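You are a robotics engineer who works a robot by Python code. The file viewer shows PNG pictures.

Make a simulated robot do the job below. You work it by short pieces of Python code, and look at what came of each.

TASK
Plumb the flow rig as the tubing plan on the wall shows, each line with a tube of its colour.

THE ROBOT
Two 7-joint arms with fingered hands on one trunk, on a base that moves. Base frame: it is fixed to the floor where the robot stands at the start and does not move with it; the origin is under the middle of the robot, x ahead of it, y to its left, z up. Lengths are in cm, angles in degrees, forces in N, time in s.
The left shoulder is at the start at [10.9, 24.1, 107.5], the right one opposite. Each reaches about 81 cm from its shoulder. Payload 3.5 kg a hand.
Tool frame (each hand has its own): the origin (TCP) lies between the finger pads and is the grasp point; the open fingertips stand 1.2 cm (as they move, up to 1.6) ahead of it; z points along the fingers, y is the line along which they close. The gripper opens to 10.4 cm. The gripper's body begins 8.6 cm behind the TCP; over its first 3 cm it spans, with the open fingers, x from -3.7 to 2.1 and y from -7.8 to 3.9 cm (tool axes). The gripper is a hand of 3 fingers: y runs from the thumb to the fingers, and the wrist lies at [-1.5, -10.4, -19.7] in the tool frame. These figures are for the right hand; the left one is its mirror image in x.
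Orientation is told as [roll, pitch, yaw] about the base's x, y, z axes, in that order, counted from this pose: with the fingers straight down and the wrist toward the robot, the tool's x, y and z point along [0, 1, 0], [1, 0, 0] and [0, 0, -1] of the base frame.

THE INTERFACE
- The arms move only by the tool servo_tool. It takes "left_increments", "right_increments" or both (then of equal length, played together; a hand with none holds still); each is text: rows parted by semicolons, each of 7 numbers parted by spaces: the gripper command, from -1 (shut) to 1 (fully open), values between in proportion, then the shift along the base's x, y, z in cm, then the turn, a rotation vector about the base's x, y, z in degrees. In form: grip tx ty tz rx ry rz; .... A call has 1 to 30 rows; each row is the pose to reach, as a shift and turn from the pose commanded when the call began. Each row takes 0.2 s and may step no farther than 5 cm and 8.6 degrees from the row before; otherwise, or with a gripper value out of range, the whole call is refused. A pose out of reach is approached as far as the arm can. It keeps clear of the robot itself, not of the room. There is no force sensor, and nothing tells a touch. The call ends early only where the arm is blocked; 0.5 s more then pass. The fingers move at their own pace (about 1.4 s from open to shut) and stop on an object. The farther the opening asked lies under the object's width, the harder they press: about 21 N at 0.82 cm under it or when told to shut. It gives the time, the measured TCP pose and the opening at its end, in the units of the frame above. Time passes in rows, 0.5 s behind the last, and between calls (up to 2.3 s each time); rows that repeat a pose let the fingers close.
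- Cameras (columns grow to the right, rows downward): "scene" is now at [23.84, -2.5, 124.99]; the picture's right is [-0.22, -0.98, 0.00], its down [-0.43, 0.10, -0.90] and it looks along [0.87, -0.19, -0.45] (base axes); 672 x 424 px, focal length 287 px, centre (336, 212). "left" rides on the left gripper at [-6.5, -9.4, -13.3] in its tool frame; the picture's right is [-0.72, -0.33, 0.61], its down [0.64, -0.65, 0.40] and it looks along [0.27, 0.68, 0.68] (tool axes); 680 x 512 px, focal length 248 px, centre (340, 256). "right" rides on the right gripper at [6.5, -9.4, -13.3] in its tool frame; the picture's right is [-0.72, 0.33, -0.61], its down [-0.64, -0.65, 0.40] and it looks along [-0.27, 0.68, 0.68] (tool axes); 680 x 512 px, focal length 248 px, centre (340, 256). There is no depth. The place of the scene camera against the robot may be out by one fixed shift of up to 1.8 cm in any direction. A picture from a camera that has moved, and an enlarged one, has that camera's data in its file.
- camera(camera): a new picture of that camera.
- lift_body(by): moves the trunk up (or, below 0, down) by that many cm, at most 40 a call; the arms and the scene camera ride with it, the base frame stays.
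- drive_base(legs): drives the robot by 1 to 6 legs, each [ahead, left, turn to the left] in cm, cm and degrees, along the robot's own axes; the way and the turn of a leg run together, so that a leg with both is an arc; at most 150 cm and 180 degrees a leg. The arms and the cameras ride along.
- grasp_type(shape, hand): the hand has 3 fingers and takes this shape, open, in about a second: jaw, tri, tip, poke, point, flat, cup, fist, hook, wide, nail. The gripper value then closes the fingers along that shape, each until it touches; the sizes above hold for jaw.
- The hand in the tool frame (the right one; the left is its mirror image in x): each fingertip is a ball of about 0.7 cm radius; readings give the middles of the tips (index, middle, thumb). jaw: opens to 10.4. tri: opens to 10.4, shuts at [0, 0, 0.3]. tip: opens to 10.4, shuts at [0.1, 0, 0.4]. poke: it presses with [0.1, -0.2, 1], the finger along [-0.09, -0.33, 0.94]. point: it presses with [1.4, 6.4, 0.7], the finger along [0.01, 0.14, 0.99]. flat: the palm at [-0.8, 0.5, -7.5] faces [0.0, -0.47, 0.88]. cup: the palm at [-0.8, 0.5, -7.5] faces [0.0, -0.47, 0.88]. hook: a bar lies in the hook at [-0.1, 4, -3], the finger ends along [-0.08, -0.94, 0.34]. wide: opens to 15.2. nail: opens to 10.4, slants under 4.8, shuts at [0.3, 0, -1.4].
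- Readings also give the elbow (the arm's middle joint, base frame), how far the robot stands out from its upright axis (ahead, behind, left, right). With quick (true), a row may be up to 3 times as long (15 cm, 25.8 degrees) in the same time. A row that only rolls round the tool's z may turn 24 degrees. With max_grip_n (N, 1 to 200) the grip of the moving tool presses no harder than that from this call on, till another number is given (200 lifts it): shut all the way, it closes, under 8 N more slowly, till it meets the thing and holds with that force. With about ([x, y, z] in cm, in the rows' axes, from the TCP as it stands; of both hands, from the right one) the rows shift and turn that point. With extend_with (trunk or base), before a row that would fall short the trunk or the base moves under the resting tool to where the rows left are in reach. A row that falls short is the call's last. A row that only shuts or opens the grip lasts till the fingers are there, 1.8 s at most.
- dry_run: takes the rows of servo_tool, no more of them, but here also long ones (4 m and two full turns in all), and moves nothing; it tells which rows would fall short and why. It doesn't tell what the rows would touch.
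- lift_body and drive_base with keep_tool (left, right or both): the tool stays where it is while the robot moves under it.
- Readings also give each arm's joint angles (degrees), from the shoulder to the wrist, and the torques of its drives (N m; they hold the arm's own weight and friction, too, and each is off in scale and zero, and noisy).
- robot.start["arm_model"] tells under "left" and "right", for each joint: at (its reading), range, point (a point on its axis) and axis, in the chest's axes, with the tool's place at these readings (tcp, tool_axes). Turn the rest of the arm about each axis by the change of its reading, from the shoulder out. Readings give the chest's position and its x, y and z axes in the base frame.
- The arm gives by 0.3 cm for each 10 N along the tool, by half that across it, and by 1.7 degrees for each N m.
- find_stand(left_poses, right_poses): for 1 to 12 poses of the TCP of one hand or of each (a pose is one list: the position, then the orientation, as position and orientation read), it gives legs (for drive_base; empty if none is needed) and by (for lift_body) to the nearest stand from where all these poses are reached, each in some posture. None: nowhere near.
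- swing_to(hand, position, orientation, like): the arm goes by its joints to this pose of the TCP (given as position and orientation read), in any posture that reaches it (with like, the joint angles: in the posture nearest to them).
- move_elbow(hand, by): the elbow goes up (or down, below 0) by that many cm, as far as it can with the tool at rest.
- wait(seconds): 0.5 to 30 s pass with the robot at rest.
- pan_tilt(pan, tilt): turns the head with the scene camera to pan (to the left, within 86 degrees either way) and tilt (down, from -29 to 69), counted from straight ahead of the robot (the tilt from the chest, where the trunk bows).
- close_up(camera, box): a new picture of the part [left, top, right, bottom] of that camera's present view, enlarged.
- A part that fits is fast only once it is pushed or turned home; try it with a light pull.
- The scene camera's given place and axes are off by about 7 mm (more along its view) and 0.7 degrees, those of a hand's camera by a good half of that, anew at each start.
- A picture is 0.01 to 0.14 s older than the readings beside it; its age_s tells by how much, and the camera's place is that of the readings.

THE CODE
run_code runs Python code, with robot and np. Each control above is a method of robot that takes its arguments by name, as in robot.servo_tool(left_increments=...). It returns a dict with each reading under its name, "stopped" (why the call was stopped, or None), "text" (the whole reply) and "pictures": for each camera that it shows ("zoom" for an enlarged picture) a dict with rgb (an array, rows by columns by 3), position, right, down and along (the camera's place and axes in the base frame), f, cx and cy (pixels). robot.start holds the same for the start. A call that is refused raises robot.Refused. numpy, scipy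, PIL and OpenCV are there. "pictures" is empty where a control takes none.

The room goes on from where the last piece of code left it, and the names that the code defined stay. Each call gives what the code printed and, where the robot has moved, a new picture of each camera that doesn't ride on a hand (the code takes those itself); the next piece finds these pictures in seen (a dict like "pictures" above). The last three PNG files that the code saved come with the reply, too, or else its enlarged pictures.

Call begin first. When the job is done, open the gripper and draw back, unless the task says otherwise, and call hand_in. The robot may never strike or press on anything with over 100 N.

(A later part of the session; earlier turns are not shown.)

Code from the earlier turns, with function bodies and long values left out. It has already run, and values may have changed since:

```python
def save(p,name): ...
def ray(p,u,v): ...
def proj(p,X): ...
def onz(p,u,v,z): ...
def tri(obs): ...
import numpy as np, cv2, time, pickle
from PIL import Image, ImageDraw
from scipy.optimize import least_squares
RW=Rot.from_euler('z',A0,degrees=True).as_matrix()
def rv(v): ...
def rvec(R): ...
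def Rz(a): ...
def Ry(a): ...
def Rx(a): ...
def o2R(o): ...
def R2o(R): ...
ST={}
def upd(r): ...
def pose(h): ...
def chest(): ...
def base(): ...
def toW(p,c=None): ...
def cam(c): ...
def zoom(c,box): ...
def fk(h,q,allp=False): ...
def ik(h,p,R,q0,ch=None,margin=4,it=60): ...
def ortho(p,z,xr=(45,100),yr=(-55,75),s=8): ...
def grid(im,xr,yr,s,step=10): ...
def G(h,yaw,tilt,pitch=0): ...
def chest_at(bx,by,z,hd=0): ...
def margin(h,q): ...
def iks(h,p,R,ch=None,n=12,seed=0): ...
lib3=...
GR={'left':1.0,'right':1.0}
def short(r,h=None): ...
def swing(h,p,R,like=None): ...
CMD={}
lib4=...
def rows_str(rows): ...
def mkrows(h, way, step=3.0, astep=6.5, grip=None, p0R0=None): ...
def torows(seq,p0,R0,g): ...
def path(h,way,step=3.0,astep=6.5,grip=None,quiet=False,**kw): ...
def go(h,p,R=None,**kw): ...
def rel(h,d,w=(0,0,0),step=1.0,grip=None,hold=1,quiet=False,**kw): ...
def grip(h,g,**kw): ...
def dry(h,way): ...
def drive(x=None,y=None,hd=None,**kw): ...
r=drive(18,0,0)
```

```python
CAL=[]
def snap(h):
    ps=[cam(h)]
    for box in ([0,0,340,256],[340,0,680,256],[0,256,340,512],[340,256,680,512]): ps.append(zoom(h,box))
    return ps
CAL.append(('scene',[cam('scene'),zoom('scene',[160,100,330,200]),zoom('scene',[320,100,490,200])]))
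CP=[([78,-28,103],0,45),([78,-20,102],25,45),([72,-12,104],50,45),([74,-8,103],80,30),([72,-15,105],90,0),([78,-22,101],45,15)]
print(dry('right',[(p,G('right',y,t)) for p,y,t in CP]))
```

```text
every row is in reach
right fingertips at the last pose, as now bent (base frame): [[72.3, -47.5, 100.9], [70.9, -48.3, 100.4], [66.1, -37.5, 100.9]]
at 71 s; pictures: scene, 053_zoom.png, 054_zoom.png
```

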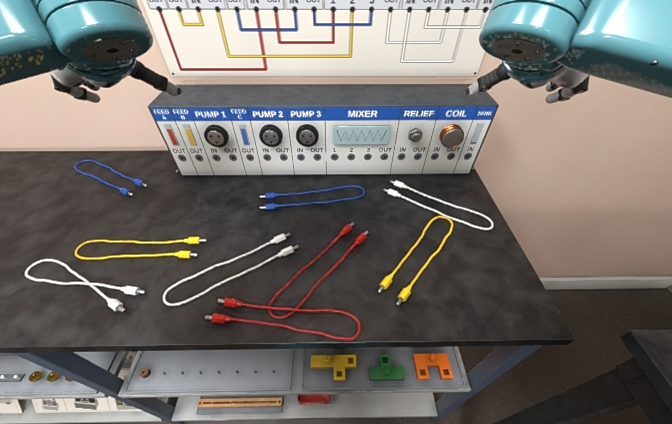

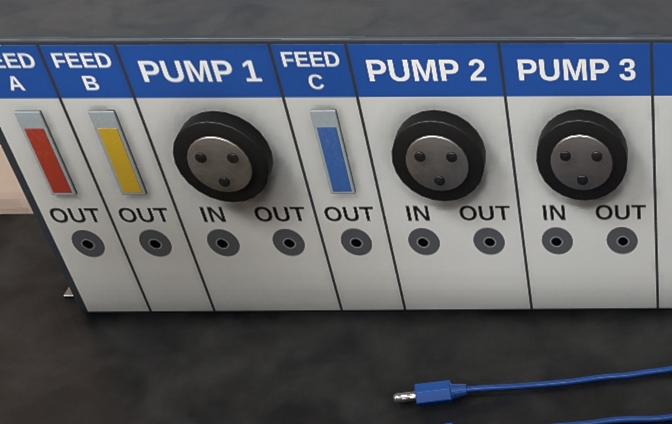

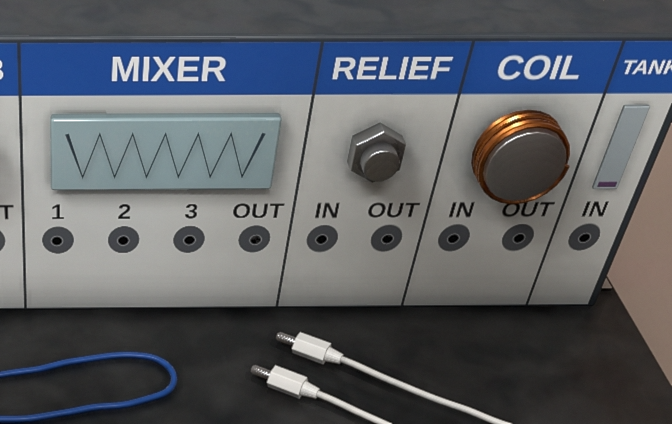

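```python
upd(robot.grasp_type(shape='tip',hand='right'));GR['right']=-0.3
ims=[]
for p,y,t in CP:
    ok=go('right',p,G('right',y,t))
    if not ok: break
    s=snap('right');CAL.append(('right',s));ims.append(s[0]['rgb'])
    if len(ims)==1: save(cam('scene'),'b.png')
def sheet(ims,n,name,scale=1):
    h=max(i.shape[0] for i in ims);w=max(i.shape[1] for i in ims);m=(len(ims)+n-1)//n
    S=np.zeros((m*h,n*w,3),np.uint8)
    for k,i in enumerate(ims): S[k//n*h:k//n*h+i.shape[0],k%n*w:k%n*w+i.shape[1]]=i
    if scale!=1: S=cv2.resize(S,None,fx=scale,fy=scale,interpolation=cv2.INTER_AREA)
    Image.fromarray(S).save(name)
sheet(ims,3,'a.png',0.75)
```

```text
right p [ 78.05 -28.3  102.99] w 3.78 q [  89.   40.  -93.  104.   30. -103.  166.] elb [ 48. -41. 119.]
["right joints allow a turn about the tool's z of: [30.0, -360.0]"]
  err 0.31 cm 0.1 deg
right p [ 77.78 -19.62 101.93] w 3.8 q [ 89.  41. -96. 111.  25. -88. 157.] elb [ 48. -42. 119.]
["right joints allow a turn about the tool's z of: [60.0, -110.0]"]
  err 0.44 cm 0.4 deg
right p [ 71.99 -12.04 104.15] w 3.8 q [ 91.  46. -96. 125.  26. -76. 146.] elb [ 47. -44. 120.]
["right joints allow a turn about the tool's z of: [70.0, -90.0]"]
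  err 0.16 cm 0.5 deg
right p [ 74.38  -8.06 103.08] w 3.8 q [ 102.   40. -102.  108.   51.  -50.  105.] elb [ 48. -41. 124.]
["right joints allow a turn about the tool's z of: [140.0, -150.0]"]
  err 0.40 cm 0.4 deg
right p [ 71.69 -14.96 104.86] w 3.8 q [ 115.   39. -109.  110.   65.  -67.   78.] elb [ 48. -40. 130.]
["right joints allow a turn about the tool's z of: [140.0, -150.0]"]
  err 0.34 cm 0.1 deg
right p [ 78.18 -22.02 101.05] w 3.8 q [ 106.   38. -109.   97.   56.  -75.  117.] elb [ 49. -41. 126.]
["right joints allow a turn about the tool's z of: [90.0, -70.0]"]
  err 0.19 cm 0.3 deg
at 84 s; pictures: scene, b.png, a.png
```

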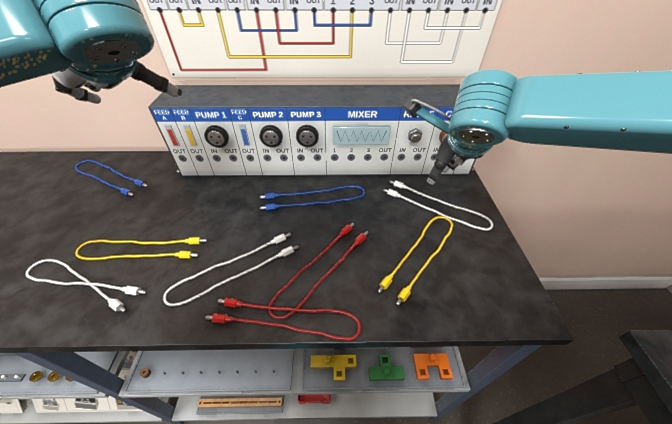

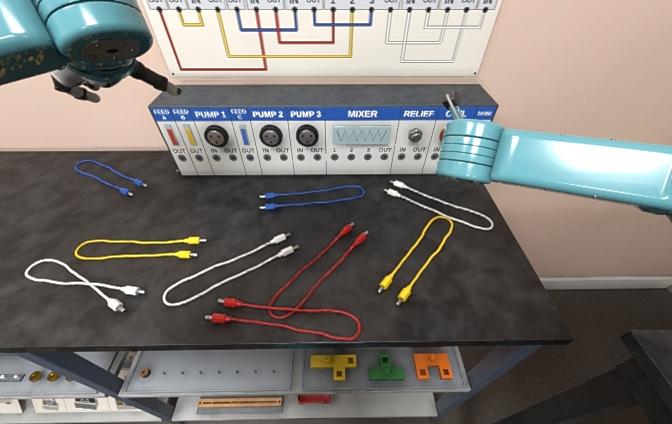

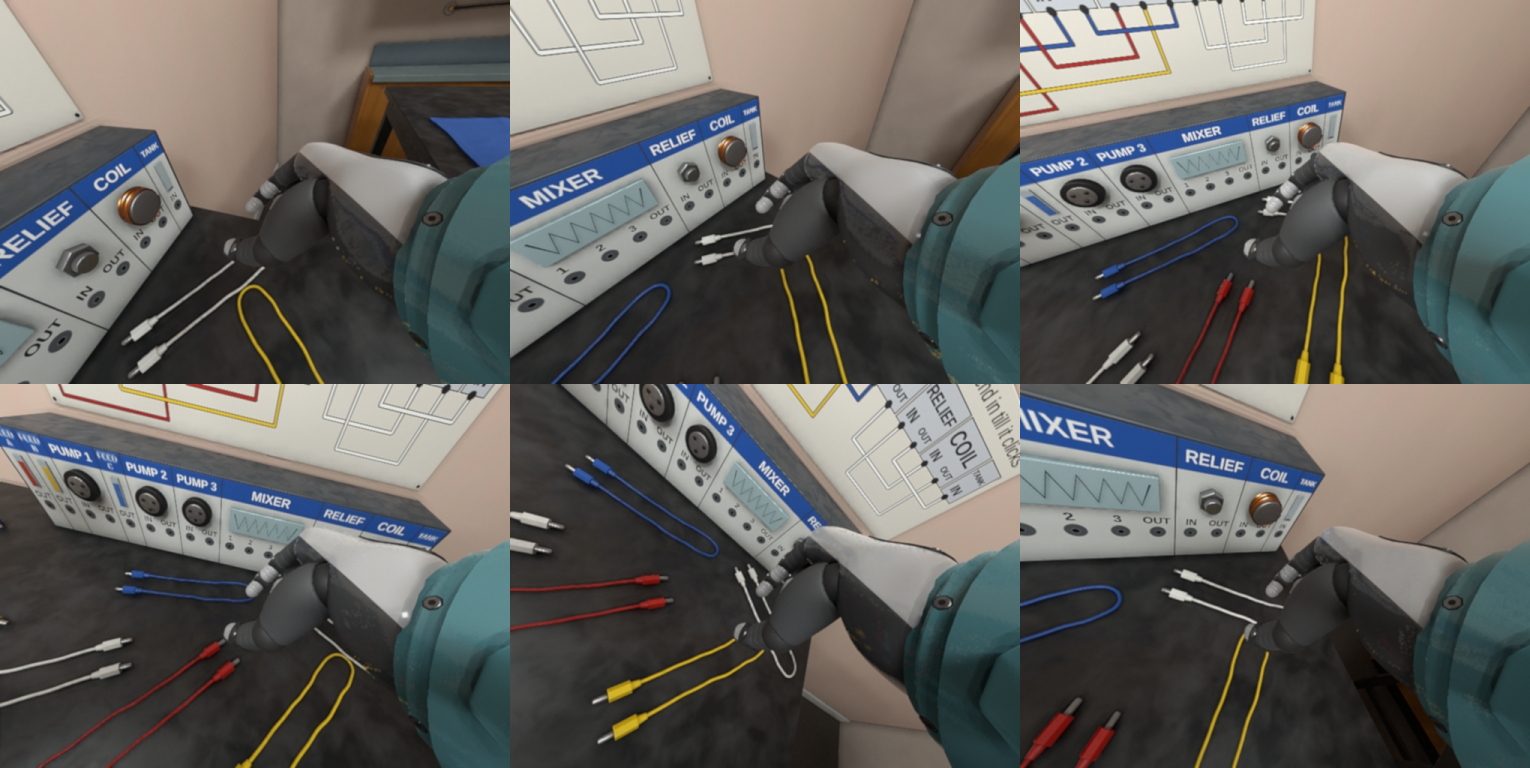

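```python
go('right',[70,-34,112],G('right',30,30))
upd(robot.grasp_type(shape='tip',hand='left'));GR['left']=-0.3
ims=[]
for p,y,t in CP:
    ok=go('left',[p[0],-p[1],p[2]],G('left',-y,t))
    if not ok: break
    s=snap('left');CAL.append(('left',s));ims.append(s[0]['rgb'])
sheet(ims,3,'a.png',0.75)
```

```text
right p [ 70.11 -33.89 111.9 ] w 3.8 q [ 115.   69. -102.  124.   53.  -84.  126.] elb [ 37. -51. 127.]
["right joints allow a turn about the tool's z of: [70.0, -70.0]"]
  err 0.18 cm 0.4 deg
left p [ 77.75  27.95 103.08] w 3.76 q [  87.   40.  -93.  104.   29. -104.  167.] elb [ 48.  41. 120.]
["left joints allow a turn about the tool's z of: [360.0, -30.0]"]
  err 0.27 cm 0.2 deg
left p [ 78.11  20.07 101.97] w 3.75 q [ 87.  41. -95. 110.  24. -87. 157.] elb [ 48.  42. 119.]
["left joints allow a turn about the tool's z of: [110.0, -70.0]"]
  err 0.14 cm 0.4 deg
left p [ 72.19  11.96 103.7 ] w 3.75 q [ 89.  45. -97. 124.  24. -75. 147.] elb [ 47.  43. 121.]
["left joints allow a turn about the tool's z of: [90.0, -70.0]"]
  err 0.36 cm 0.2 deg
left p [ 73.82   7.92 103.47] w 3.75 q [ 100.   41. -102.  108.   50.  -51.  106.] elb [ 49.  42. 124.]
["left joints allow a turn about the tool's z of: [150.0, -140.0]"]
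  err 0.51 cm 0.3 deg
at 93 s; pictures: scene, a.png
```

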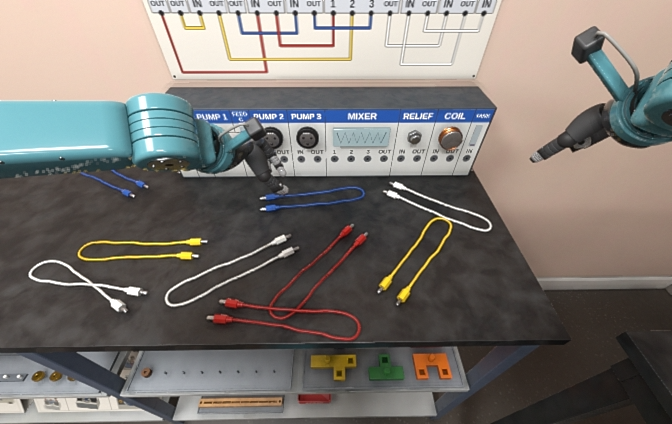

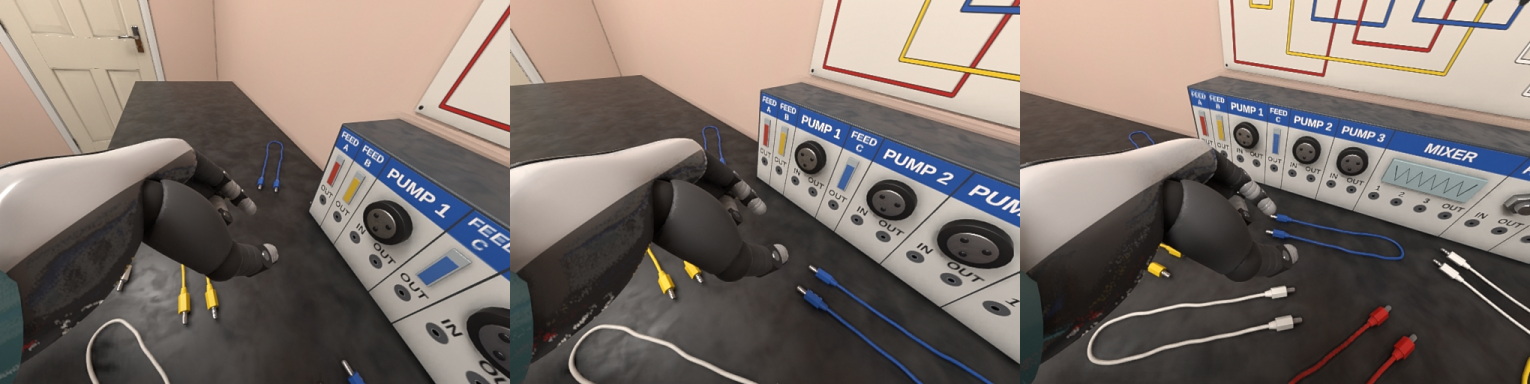

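```python
h='left'
s=snap('left');CAL.append(('left',s))
for p,y,t in CP[4:]:
    ok=go('left',[p[0],-p[1],p[2]],G('left',-y,t))
    s=snap('left');CAL.append(('left',s))
p0,R0=pose(h);c=np.zeros(3)
for d in [(0,0,0),(0,0,0),(.2,0,0),(.2,0,0),(.2,0,0),(-.2,0,0),(-.2,0,0),(-.2,0,0),(0,.2,0),(0,.2,0),(0,-.2,0),(0,-.2,0),(0,0,.2),(0,0,.2),(0,0,-.2),(0,0,-.2),(3,0,0),(-3,0,0),(0,0,3),(0,0,-3),(0,3,0),(0,-3,0)]:
    rel(h,d,quiet=True);c+=d;p,R=pose(h);cp,cR=chest();T,RT=fk(h,ST[h+'_joint angles'])
    print(c,p-p0-c,rvec(R@R0.T),cR@T+cp-p)
```

```text
left p [ 72.17  14.91 104.8 ] w 3.75 q [ 114.   37. -110.  108.   64.  -66.   79.] elb [ 49.  40. 130.]
["left joints allow a turn about the tool's z of: [140.0, -130.0]"]
  err 0.28 cm 0.3 deg
left p [ 77.98  22.06 100.99] w 3.75 q [ 104.   38. -108.   97.   54.  -75.  118.] elb [ 49.  40. 126.]
["left joints allow a turn about the tool's z of: [70.0, -100.0]"]
  err 0.06 cm 0.2 deg
[0. 0. 0.] [0. 0. 0.] [-0.14  0.14  0.  ] [ 0.11 -0.09 -0.04]
[0. 0. 0.] [ 0.   -0.01  0.  ] [-0.14  0.14  0.  ] [ 0.11 -0.08 -0.04]
[0.2 0.  0. ] [ 0.04  0.02 -0.09] [-0.14  0.14  0.  ] [-0.05 -0.08 -0.02]
[0.4 0.  0. ] [-0.12  0.02 -0.07] [-0.14  0.14  0.  ] [ 0.12 -0.08  0.05]
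[0.6 0.  0. ] [-0.07 -0.14  0.09] [-0.07  0.21 -0.  ] [ 0.03 -0.07 -0.28]
[0.4 0.  0. ] [0.   0.08 0.02] [-0.14  0.14  0.  ] [ 0.04 -0.06 -0.04]
[0.2 0.  0. ] [-0.06  0.13 -0.11] [-0.14  0.14  0.  ] [ 0.08 -0.15 -0.02]
[0. 0. 0.] [-0.01  0.15 -0.08] [-0.14  0.14  0.  ] [-0.09 -0.2  -0.11]
[0.  0.2 0. ] [ 0.03  0.09 -0.09] [-0.14  0.14  0.  ] [-0.13  0.05 -0.  ]
[0.  0.4 0. ] [-0.04  0.12 -0.04] [-0.14  0.14  0.  ] [-0.05 -0.04 -0.01]
[0.  0.2 0. ] [-0.24  0.02 -0.09] [-0.14  0.14  0.  ] [ 0.13  0.18 -0.05]
[0. 0. 0.] [-0.06  0.08  0.01] [-0.14  0.14  0.  ] [-0.04  0.06 -0.08]
[0.  0.  0.2] [-0.06  0.02  0.  ] [-0.14  0.14  0.  ] [-0.04  0.08 -0.11]
[0.  0.  0.4] [-0.02  0.06 -0.05] [-0.14  0.14  0.  ] [-0.11  0.1  -0.06]
[0.  0.  0.2] [-0.    0.01 -0.2 ] [-0.14  0.14  0.  ] [-0.09  0.    0.15]
[0. 0. 0.] [-0.09  0.04 -0.12] [-0.14  0.14  0.  ] [0.02 0.04 0.01]
[3. 0. 0.] [-0.05  0.2  -0.09] [-0.07  0.21 -0.  ] [ 0.06 -0.04  0.  ]
[0. 0. 0.] [ 0.03  0.04 -0.18] [-0.07  0.07  0.  ] [ 0.04 -0.05  0.12]
[0. 0. 3.] [-0.05  0.07 -0.14] [-0.14  0.14  0.  ] [0.1  0.04 0.08]
[0. 0. 0.] [ 0.02  0.28 -0.36] [-0.07  0.21 -0.  ] [ 0.07 -0.18  0.17]
[0. 3. 0.] [ 0.12 -0.   -0.45] [-0.14  0.14  0.  ] [0.04 0.06 0.07]
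[0. 0. 0.] [-0.1   0.15 -0.12] [-0.14  0.14  0.  ] [ 0.06 -0.15 -0.08]
at 112 s; pictures: scene, 132_zoom.png, 133_zoom.png, 134_zoom.png
```

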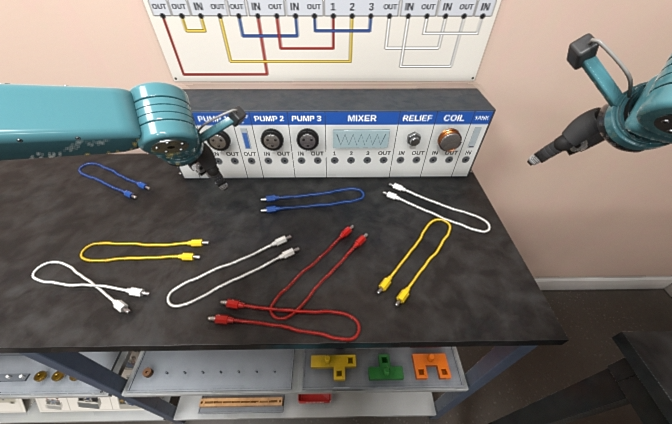

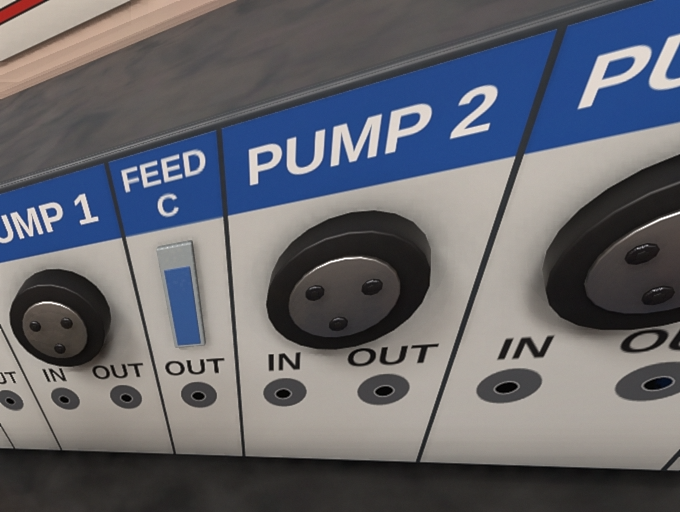

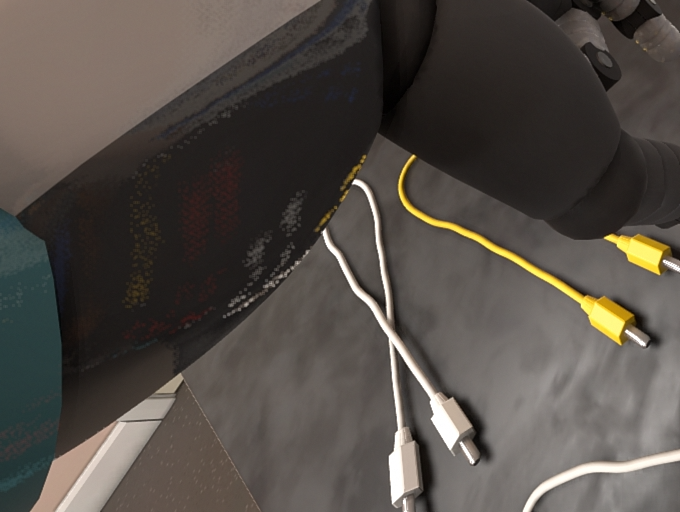

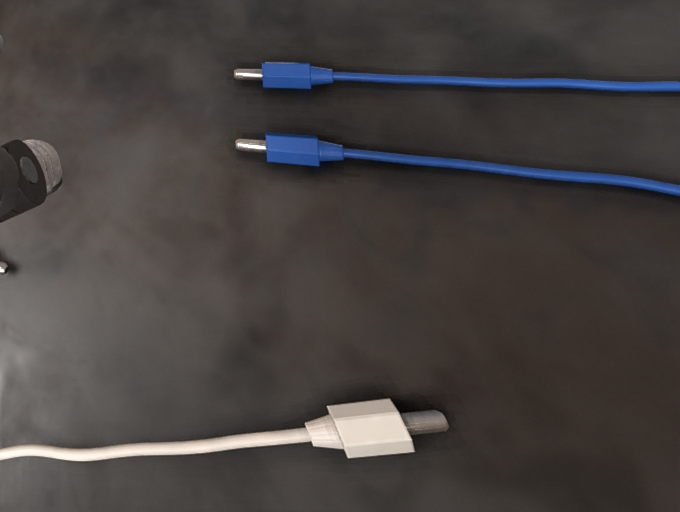

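```python
go('left',[70,34,112],G('left',-30,30))
def plane_img(p,O,U,V,ur,vr,s):
    a,b=np.meshgrid(np.arange(ur[0],ur[1]-1e-9,1/s)+.5/s,np.arange(vr[0],vr[1]-1e-9,1/s)+.5/s)
    P=np.asarray(O,float)+a[...,None]*np.asarray(U,float)+b[...,None]*np.asarray(V,float)
    uv=proj(p,P).astype(np.float32);H,W=p['rgb'].shape[:2]
    ok=((P-p['position'])@p['along']>1)&(uv[...,0]>0.5)&(uv[...,0]<W-.5)&(uv[...,1]>0.5)&(uv[...,1]<H-.5)
    im=cv2.remap(p['rgb'],uv[...,0]-.5,uv[...,1]-.5,cv2.INTER_CUBIC);im[~ok]=0
    return im,ok
def multi_plane(ps,*a):
    im,ok=plane_img(ps[0],*a)
    for p in ps[1:]:
        i,o=plane_img(p,*a);im[o]=i[o];ok|=o
    return im,ok
ims=[multi_plane(s,[94,0,96],[0,-1,0],[0,0,-1],(-45,40),(-3.5,3.5),15)[0] for c,s in CAL]
sheet(ims,1,'a.png')
for c,s in CAL[1:3]: print(s[0]['position'],s[1]['position'],s[1]['f'],s[1]['cx'],s[1]['cy'],s[0]['f'],s[0]['tcp'][1].T@(s[0]['position']-s[0]['tcp'][0]))
```

```text
left p [ 70.01  33.79 112.03] w 3.75 q [ 115.   69. -103.  124.   52.  -84.  127.] elb [ 36.  51. 128.]
["left joints allow a turn about the tool's z of: [70.0, -70.0]"]
  err 0.22 cm 0.5 deg
[ 73.13 -18.8  116.81] [ 73.13 -18.8  116.81] 496.2 680.0 512.0 248.1 [  6.34  -9.51 -13.22]
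[ 69.51 -13.05 115.75] [ 69.51 -13.05 115.75] 496.2 680.0 512.0 248.1 [  6.49  -9.37 -13.14]
at 114 s; pictures: scene, a.png
```

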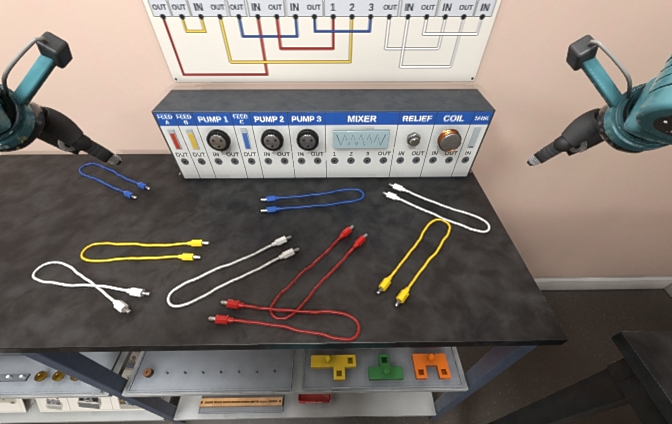

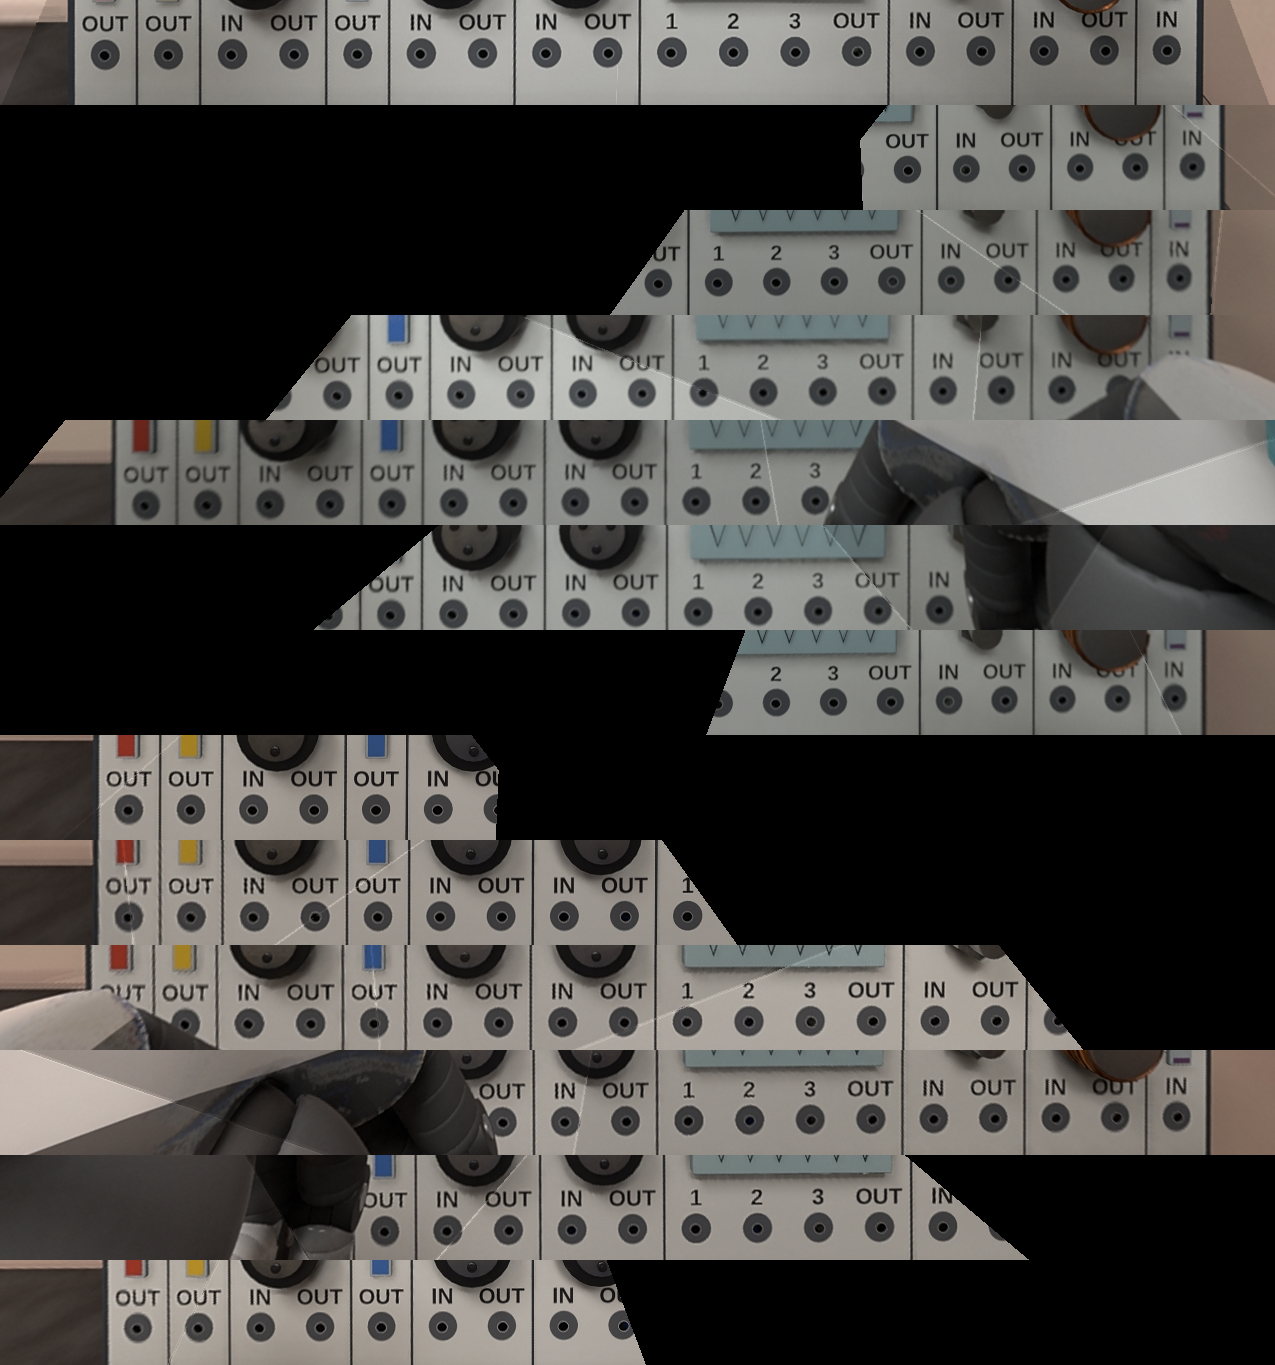

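```python
def discs(p,X=94,yr=(-40,45),z0=95,s=20,rad=0.95):
    ur=(-yr[1],-yr[0]);vr=(-4,4)
    im,ok=plane_img(p,[X,0,z0],[0,-1,0],[0,0,-1],ur,vr,s)
    g=cv2.cvtColor(im,cv2.COLOR_RGB2GRAY).astype(np.float32)
    n=int(rad*s*1.4);yy,xx=np.mgrid[-n:n+1,-n:n+1];rr=np.hypot(xx,yy)
    T=(rr>rad*s).astype(np.float32);T=cv2.GaussianBlur(T,(0,0),1.0)
    m=cv2.matchTemplate(g,T,cv2.TM_CCOEFF_NORMED);out=[]
    while True:
        _,v,_,l=cv2.minMaxLoc(m)
        if v<0.8: break
        m[max(0,l[1]-n):l[1]+n,max(0,l[0]-n):l[0]+n]=0
        if not ok[l[1]:l[1]+2*n+1,l[0]:l[0]+2*n+1].all(): continue
        c=np.array([l[0]+n,l[1]+n],float)
        for it in range(2):
            an=np.linspace(0,2*np.pi,48,endpoint=False);rs=np.arange(rad*s*.65,rad*s*1.3,.25)
            mx=(c[0]+np.cos(an)[:,None]*rs).astype(np.float32);my=(c[1]+np.sin(an)[:,None]*rs).astype(np.float32)
            pr=cv2.remap(cv2.GaussianBlur(g,(0,0),1.),mx,my,cv2.INTER_LINEAR);d=np.maximum(np.diff(pr,axis=1),0)**2
            re=(d*(rs[1:]-.125)).sum(1)/(d.sum(1)+1e-9)
            A=np.c_[np.ones(48),np.cos(an),np.sin(an),np.cos(2*an),np.sin(2*an)];co=np.linalg.lstsq(A,re,rcond=None)[0];c+=co[1:3]
        P=np.array([X,-(ur[0]+(c[0]+.5)/s),z0-(vr[0]+(c[1]+.5)/s)])
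        out.append((P,proj(p,P),co[0]/s,np.std(re-A@co)/s))
    return out
ref=[(0,105,4.17),(13,965,3.8),(9,718,3.88),(9,703,4.0),(9,696,4.05),(9,698,4.02),(10,776,3.8),(0,128,4.13),(0,127,4.15),(9,687,4.15),(9,688,4.1),(9,696,4.1),(0,137,4.07)]
OBS=[]
for k,((c,s),(i0,u0,sp)) in enumerate(zip(CAL,ref)):
    y0=45-u0/15;l=[]
    for p in s[1:]:
        for P,uv,r_,sd in discs(p,rad=0.92):
            i=int(round(i0+(y0-P[1])/sp))
            if 0<=i<18 and sd<0.03: OBS.append((k,c,p,i,uv));l.append(i)
    print(k,c,sorted(l))
```

```text
0 scene [0, 1, 2, 3, 4, 5, 6, 7, 8, 9, 10, 11, 12, 13, 14, 15, 16, 17]
1 right [12, 13, 14, 15, 16, 17]
2 right [9, 10, 11, 12, 13, 15, 16, 17]
3 right [3, 4, 5, 6, 7, 8, 11, 12, 13, 14, 15]
4 right [0, 1, 2, 3, 4, 5, 6, 7, 8, 9, 11]
5 right [4, 5, 6, 7, 8, 9, 10, 11, 13]
6 right [10, 11, 12, 13, 14, 15, 16]
7 left [1, 2, 3, 4, 5]
8 left [1, 2, 4, 5, 6, 7, 8]
9 left [2, 3, 5, 6, 7, 10, 11, 12, 13, 14]
10 left [8, 9, 10, 11, 12, 13, 14, 15, 16, 17]
11 left [4, 6, 7, 8, 9, 10, 11, 12, 13]
12 left [0, 2, 3, 4, 5, 6, 7]
at 114 s; pictures: none, as the robot has not moved
```

```python
def CM(p): return np.stack([p['right'],p['down'],p['along']],1)
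def orth(M):
    u,_,v=np.linalg.svd(M);return u@v
MOUNT={}
for h in('left','right'):
    L=[s[0] for c,s in CAL if c==h]
    MOUNT[h]=(np.mean([p['tcp'][1].T@(p['position']-p['tcp'][0]) for p in L],0),orth(np.mean([p['tcp'][1].T@CM(p) for p in L],0)))
    print(h,MOUNT[h][0],np.std([p['tcp'][1].T@(p['position']-p['tcp'][0]) for p in L],0),np.std([rvec(MOUNT[h][1].T@p['tcp'][1].T@orth(CM(p))) for p in L],0))
MOUNT['left']=(np.array([-6.5,-9.4,-13.3]),MOUNT['left'][1]);MOUNT['right']=(np.array([6.5,-9.4,-13.3]),MOUNT['right'][1])
def rawcam(p):
    c=p['cam'];C=orth(CM(p));o=p['position']
    if c in MOUNT: o=0.5*(o+p['tcp'][0]+p['tcp'][1]@MOUNT[c][0])
    return o,C
def corr(p,e,n=np.zeros(6)):
    o,C=rawcam(p);q=dict(p);q['position']=o+C@e[:3]+n[:3];C=rv(n[3:])@C@rv(e[3:6])
    q['right'],q['down'],q['along']=C.T;return q
names=['scene','left','right']
def portline(x,i): return x[:3]+(i-8.5)*x[3]*np.array([np.sin(np.radians(x[4])),-np.cos(np.radians(x[4])),0])
def res(x,full=True):
    E=x[5:23].reshape(3,6);N=x[23:].reshape(-1,6);r=[];cache={}
    for k,c,p,i,uv in OBS:
        if id(p) not in cache: cache[id(p)]=corr(p,E[names.index(c)],N[k])
        r+=list((proj(cache[id(p)],portline(x,i))-uv)/0.4)
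    if not full: return np.array(r)*.4
    r+=list((N/[.06,.06,.06,.08,.08,.08]).ravel())+list((E[1:]/[.3,.3,.3,.4,.4,.4]).ravel())+list(E[0]/[1.2,1.2,1.2,.6,.6,.6])
    return np.array(r)
x0=np.r_[94,1,95,4.1,0,np.zeros(18+6*len(CAL))]
so=least_squares(res,x0,loss='soft_l1');x=so.x
sd=np.sqrt(np.diag(np.linalg.inv(so.jac.T@so.jac)))
print(x[:5],sd[:5]);print(x[5:23].reshape(3,6));print(sd[5:23].reshape(3,6));print(x[23:].reshape(-1,6));print('rms',res(x,False).std(),np.abs(res(x,False)).max())
```

```text
left [ -6.55  -9.56 -13.3 ] [0.06 0.09 0.09] [0.09 0.05 0.1 ]
right [  6.44  -9.49 -13.19] [0.08 0.08 0.04] [0.11 0.07 0.12]
[96.15  0.71 92.29  4.37  0.63] [0.13 0.06 0.16 0.01 0.09]
[[ 1.51  1.31  0.44 -0.37  0.21 -0.11]
 [ 0.4   0.13  0.81 -0.48 -0.24 -0.04]
 [ 0.49  0.3  -0.62 -0.1   0.06 -0.03]]
[[0.18 0.9  0.21 0.69 0.14 0.1 ]
 [0.08 0.09 0.13 0.11 0.11 0.08]
 [0.09 0.09 0.12 0.11 0.11 0.08]]
[[-0.   -0.   -0.   -0.    0.01 -0.  ]
 [ 0.04  0.02 -0.03 -0.   -0.    0.03]
 [-0.04 -0.    0.12  0.02 -0.02  0.01]
 [ 0.06 -0.01 -0.02 -0.03 -0.01 -0.03]
 [ 0.    0.    0.01 -0.04 -0.02  0.02]
 [ 0.02 -0.04 -0.01 -0.    0.   -0.06]
 [-0.06  0.01  0.03  0.02  0.01  0.  ]
 [ 0.04  0.   -0.03  0.02 -0.    0.  ]
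 [-0.07  0.03  0.03  0.    0.01  0.03]
 [-0.05 -0.02  0.06 -0.06 -0.02 -0.04]
 [-0.02 -0.01 -0.05 -0.    0.07  0.01]
 [ 0.02 -0.01  0.01  0.   -0.03 -0.01]
 [ 0.03  0.02 -0.07  0.05  0.02 -0.  ]]
rms 0.5795764620753061 2.311297679787799
at 114 s; pictures: none, as the robot has not moved
```

```python
NC=len(CAL)
def projd(q,X,df,k1,f0):
    d=X-q['position'];xy=np.array([d@q['right'],d@q['down']])/(d@q['along'])
    xy=xy*(1+df+k1*(xy@xy));return np.array([q['cx'],q['cy']])+q['f']*xy
def res2(x,full=True):
    E=x[5:23].reshape(3,6);N=x[23:23+6*NC].reshape(-1,6);D=x[23+6*NC:29+6*NC].reshape(3,2);PO=x[29+6*NC:].reshape(18,3);r=[];cache={}
    for k,c,p,i,uv in OBS:
        j=names.index(c)
        if id(p) not in cache: cache[id(p)]=corr(p,E[j],N[k])
        r+=list((projd(cache[id(p)],portline(x,i)+PO[i],*D[j],0)-uv)/0.3)
    if not full: return np.array(r)*.3
    r+=list((N/[.06,.06,.06,.08,.08,.08]).ravel())+list((E[1:]/[.3,.3,.5,.4,.4,.4]).ravel())+list(E[0]/[1.2,1.2,1.2,.6,.6,.6])+list(D.ravel()/.02)+list(PO.ravel()/.05)
    return np.array(r)
so2=least_squares(res2,np.r_[x,np.zeros(6+54)],loss='soft_l1');x2=so2.x
sd=np.sqrt(np.diag(np.linalg.inv(so2.jac.T@so2.jac)))
print(x2[:5],sd[:5]);print(x2[5:23].reshape(3,6));print(x2[23+6*NC:29+6*NC]*100,sd[23+6*NC:29+6*NC]*100);print(x2[29+6*NC:].reshape(18,3).T);print('rms',res2(x2,False).std(),np.abs(res2(x2,False)).max())
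```

```text
[96.18  0.73 92.22  4.37  0.65] [0.15 0.06 0.17 0.02 0.11]
[[ 1.47  1.36  0.17 -0.35  0.22 -0.11]
 [ 0.4   0.19  0.9  -0.44 -0.24 -0.07]
 [ 0.43  0.37 -0.73 -0.03  0.11 -0.02]]
[ 0.38  0.12 -0.12 -0.01  0.35  0.05] [1.29 0.35 0.46 0.14 0.46 0.15]
[[ 0.    0.    0.01 -0.01 -0.   -0.   -0.01 -0.   -0.   -0.    0.    0.01  0.01  0.01  0.   -0.    0.   -0.01]
 [-0.    0.   -0.05  0.06  0.01 -0.04  0.07 -0.04  0.06 -0.06 -0.02  0.03  0.06 -0.06  0.04 -0.07  0.03 -0.01]
 [-0.    0.   -0.    0.01  0.    0.    0.01  0.01  0.    0.   -0.   -0.01 -0.01 -0.01 -0.    0.   -0.01  0.  ]]
rms 0.02759543346852131 0.08923539879742748
at 114 s; pictures: none, as the robot has not moved
```

```python
def portP(x,i):
    a=np.radians(x[2]);return np.array([x[0],0,x[1]])+x[3+i]*np.array([-np.sin(a),np.cos(a),0])
def res3(x,full=True):
    E=x[21:39].reshape(3,6);N=x[39:].reshape(-1,6);r=[];cache={}
    for k,c,p,i,uv in OBS:
        j=names.index(c)
        if id(p) not in cache: cache[id(p)]=corr(p,E[j],N[k])
        r+=list((proj(cache[id(p)],portP(x,i))-uv)/0.05)
    if not full: return np.array(r)*.05
    r+=list((N/[.06,.06,.06,.08,.08,.08]).ravel())+list((E[1:]/[.35,.35,.6,.4,.4,.4]).ravel())+list(E[0]/[1.2,1.2,1.2,.5,.5,.5])
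    return np.array(r)
x0=np.r_[96.18,92.22,.65,[portline(x2,i)[1] for i in range(18)],x2[5:23],np.zeros(6*NC)]
so3=least_squares(res3,x0);x3=so3.x
sd=np.sqrt(np.diag(np.linalg.inv(so3.jac.T@so3.jac)))
print(x3[:3],sd[:3]);print(np.diff(x3[3:21]));print(x3[21:39].reshape(3,6));print(sd[21:39].reshape(3,6));print('rms',res3(x3,False).std());print(x3[39:].reshape(-1,6).std(0))
PORT=np.array([portP(x3,i) for i in range(18)]);print(PORT);EC=dict(zip(names,x3[21:39].reshape(3,6)));PYAW=x3[2]
CC=[[corr(p,EC[c],x3[39:].reshape(-1,6)[k]) for p in s] for k,(c,s) in enumerate(CAL)]
ims=[multi_plane(CC[k],[0,0,86],[0,-1,0],[-1,0,0],(-25,15),(-98,-68),14)[0] for k in (0,3,4,5,9,10)]
sheet(ims,3,'a.png')
```

```text
[96.24 92.16  0.63] [0.09 0.11 0.11]
[-4.38 -4.44 -4.27 -4.44 -4.44 -4.27 -4.49 -4.27 -4.51 -4.34 -4.33 -4.34 -4.51 -4.27 -4.49 -4.27 -4.44]
[[ 1.53  1.4   0.43 -0.34  0.19 -0.11]
 [ 0.43  0.23  0.87 -0.39 -0.27 -0.08]
 [ 0.46  0.39 -0.57 -0.01  0.1   0.01]]
[[0.14 0.58 0.15 0.44 0.12 0.1 ]
 [0.05 0.05 0.08 0.06 0.06 0.08]
 [0.05 0.05 0.08 0.06 0.06 0.08]]
rms 0.013178152198197034
[0.03 0.03 0.03 0.02 0.03 0.04]
[[ 95.83  37.95  92.16]
 [ 95.87  33.57  92.16]
 [ 95.92  29.14  92.16]
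 [ 95.97  24.86  92.16]
 [ 96.02  20.43  92.16]
 [ 96.07  15.99  92.16]
 [ 96.11  11.72  92.16]
 [ 96.16   7.23  92.16]
 [ 96.21   2.96  92.16]
 [ 96.26  -1.55  92.16]
 [ 96.31  -5.89  92.16]
 [ 96.36 -10.22  92.16]
 [ 96.4  -14.56  92.16]
 [ 96.45 -19.07  92.16]
 [ 96.5  -23.34  92.16]
 [ 96.55 -27.83  92.16]
 [ 96.6  -32.1   92.16]
 [ 96.64 -36.54  92.16]]
at 114 s; pictures: a.png
```

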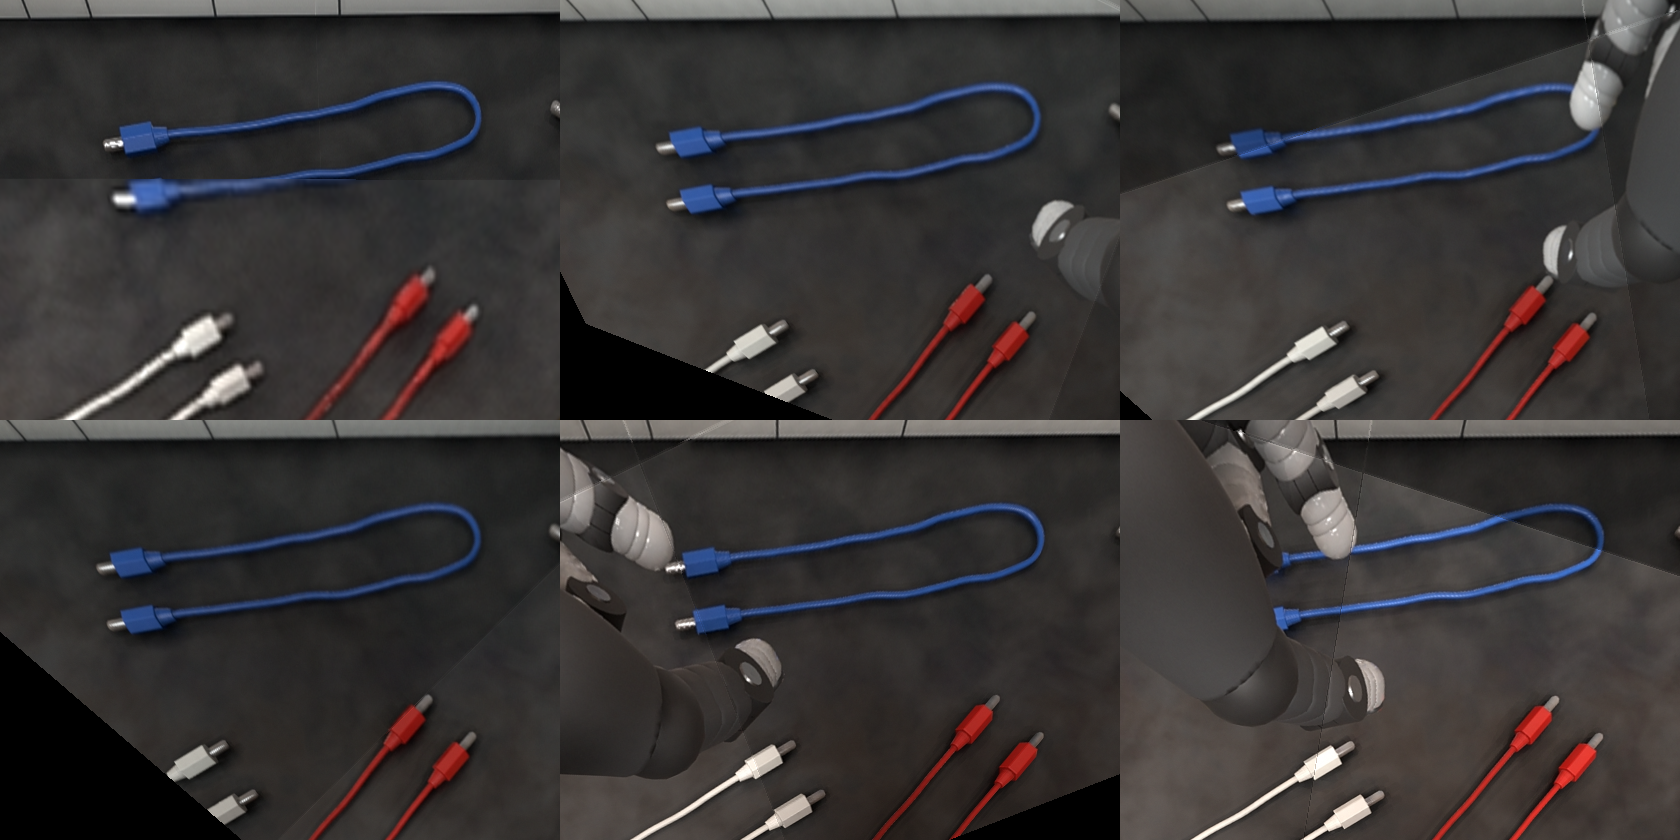

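```python
def top(ps,c,z,half=4,s=50):
    return multi_plane(ps,[c[0],c[1],z],[0,-1,0],[-1,0,0],(-half,half),(-half,half),s)[0]
def ticks(im,half,s):
    im=im.copy();n=im.shape[0]
    for a in np.arange(-half,half+.01,1):
        k=int(round((a+half)*s))
        for b in np.arange(-half,half+.01,1):
            j=int(round((b+half)*s));cv2.circle(im,(k,j),2 if (a==0 and b==0) else 1,(0,255,0),-1)
    return im
ims=[ticks(top(CC[k],[73.5,11],87),4,50) for k in (3,4,5,9,10,11,12,8)]
sheet(ims,4,'a.png')
for k in (3,4,5,9,10,11,12,8): print(CC[k][0]['position'])
```

```text
[ 61.05  -9.86 118.24]
[ 64.21  -7.96 117.95]
[ 61.77  -8.97 118.6 ]
[ 62.39   9.27 117.07]
[ 64.69   6.97 117.24]
[ 63.1    8.33 117.13]
[ 73.71  13.49 114.63]
[ 70.47  13.45 115.25]
at 114 s; pictures: a.png
```

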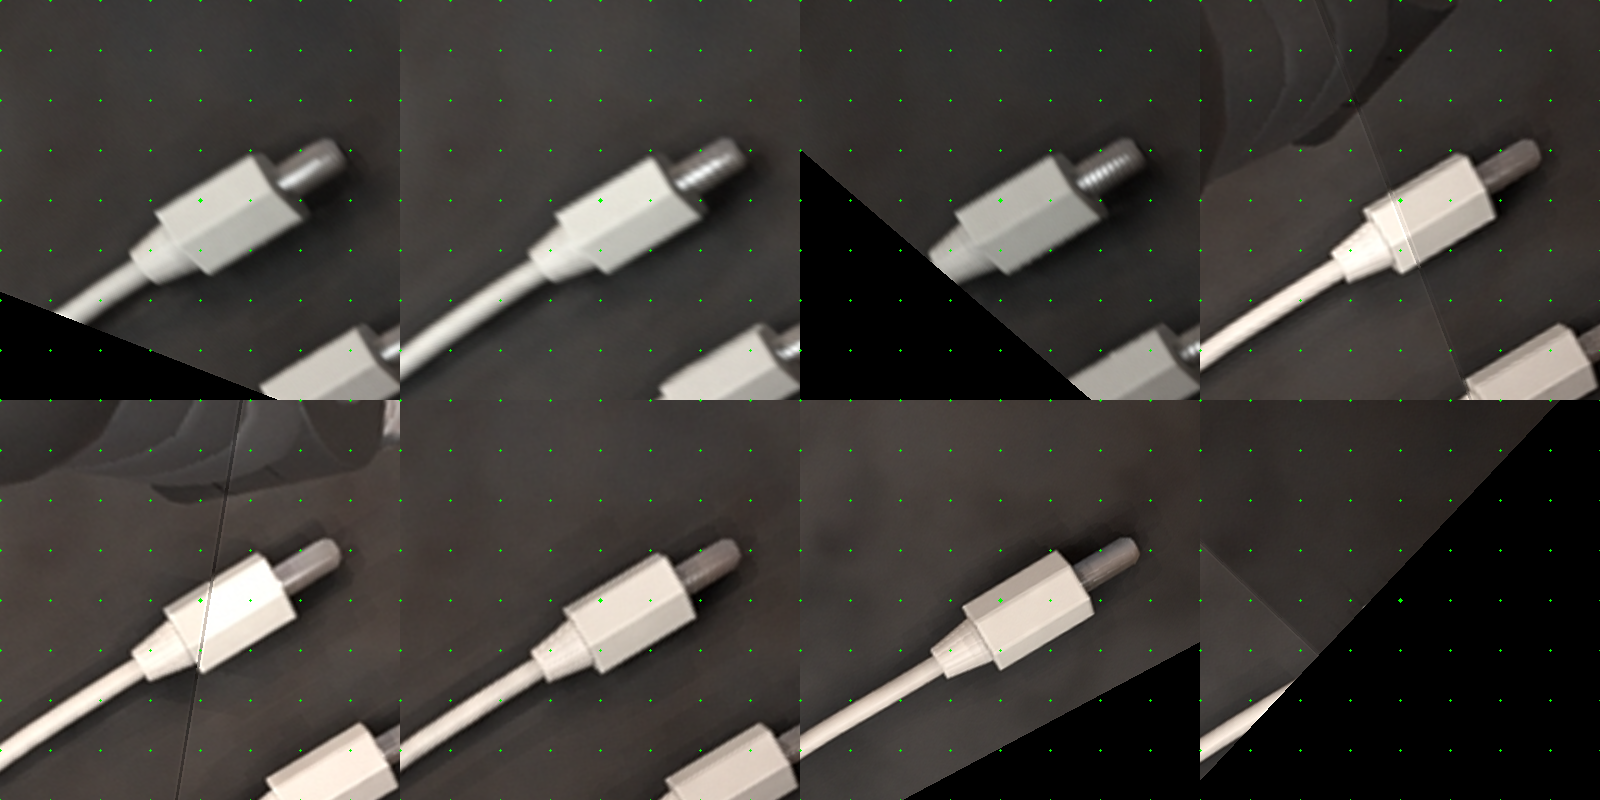

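```python
ZP=87.0
def ccam(c): return corr(cam(c),EC[c])
def czoom(c,box): return corr(zoom(c,box),EC[c])
def scene_set():
    ps=[ccam('scene')]
    for u in (0,200,400):
        for v in (110,240): ps.append(czoom('scene',[u,v,u+230,v+145]))
    return ps
def tmap(ps,name='a.png',xr=(50,106),yr=(-45,80),s=12):
    im=multi_plane(ps,[0,0,ZP],[0,-1,0],[-1,0,0],(-yr[1],-yr[0]),(-xr[1],-xr[0]),s)[0]
    I=grid(im,xr,yr,s);d=ImageDraw.Draw(I)
    for i,P in enumerate(PORT): d.text(((yr[1]-P[1])*s-4,(xr[1]-P[0])*s),str(i),fill=(255,120,255))
    I.save(name)
SS=scene_set();tmap(SS)
Image.fromarray(ticks(top(SS,[73.5,11],87),4,50)).save('b.png')
pickle.dump((PORT,EC,MOUNT),open('cal.pkl','wb'))
```

```text
at 114 s; pictures: a.png, b.png
```

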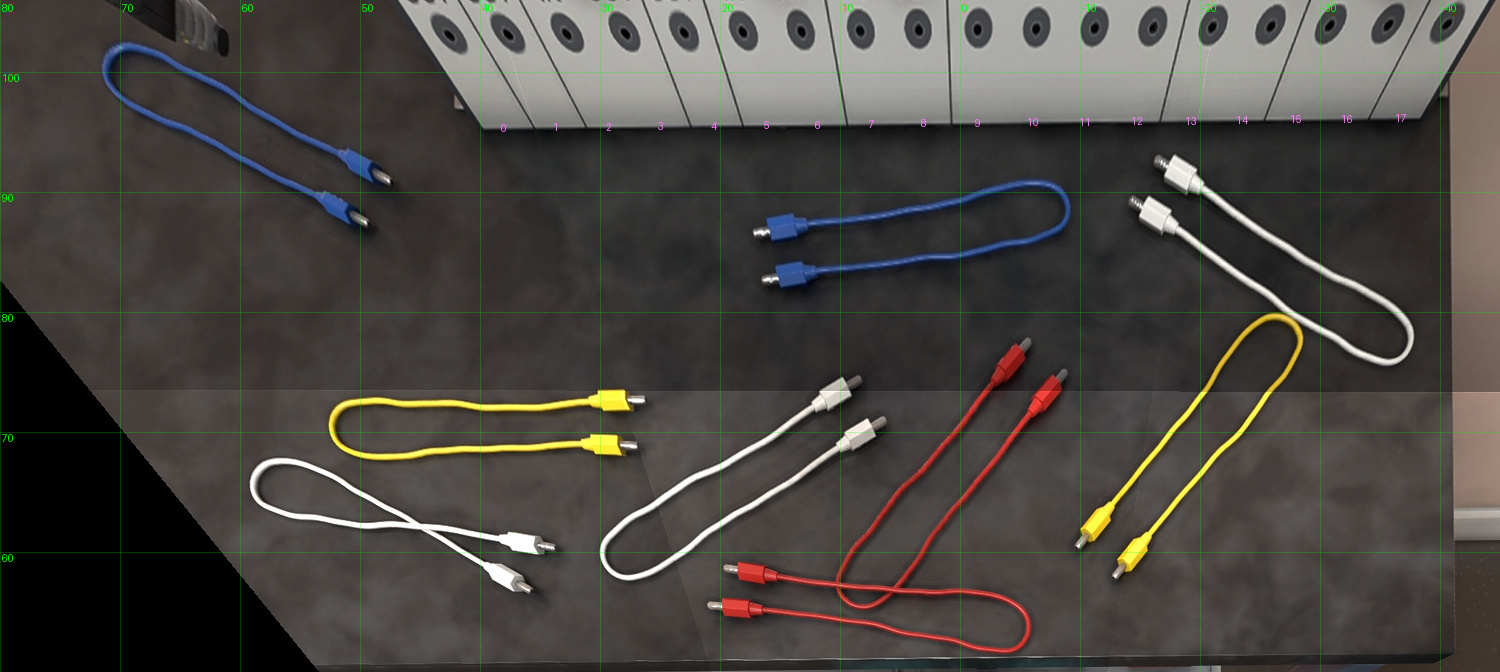

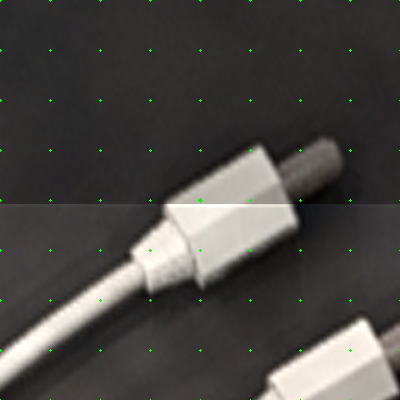

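```python
upd(robot.pan_tilt(pan=0,tilt=69));A=ccam('scene');save(A,'a.png')
upd(robot.pan_tilt(pan=-55,tilt=60));B=ccam('scene');save(B,'b.png')
upd(robot.pan_tilt(pan=0,tilt=45));save(cam('left'),'c.png');print(A['position'],ST['stands out'])
```

```text
[ 28.97  -1.43 133.7 ] [54.8, 24.0, 57.9, 57.9]
at 118 s; pictures: scene, a.png, b.png, c.png
```

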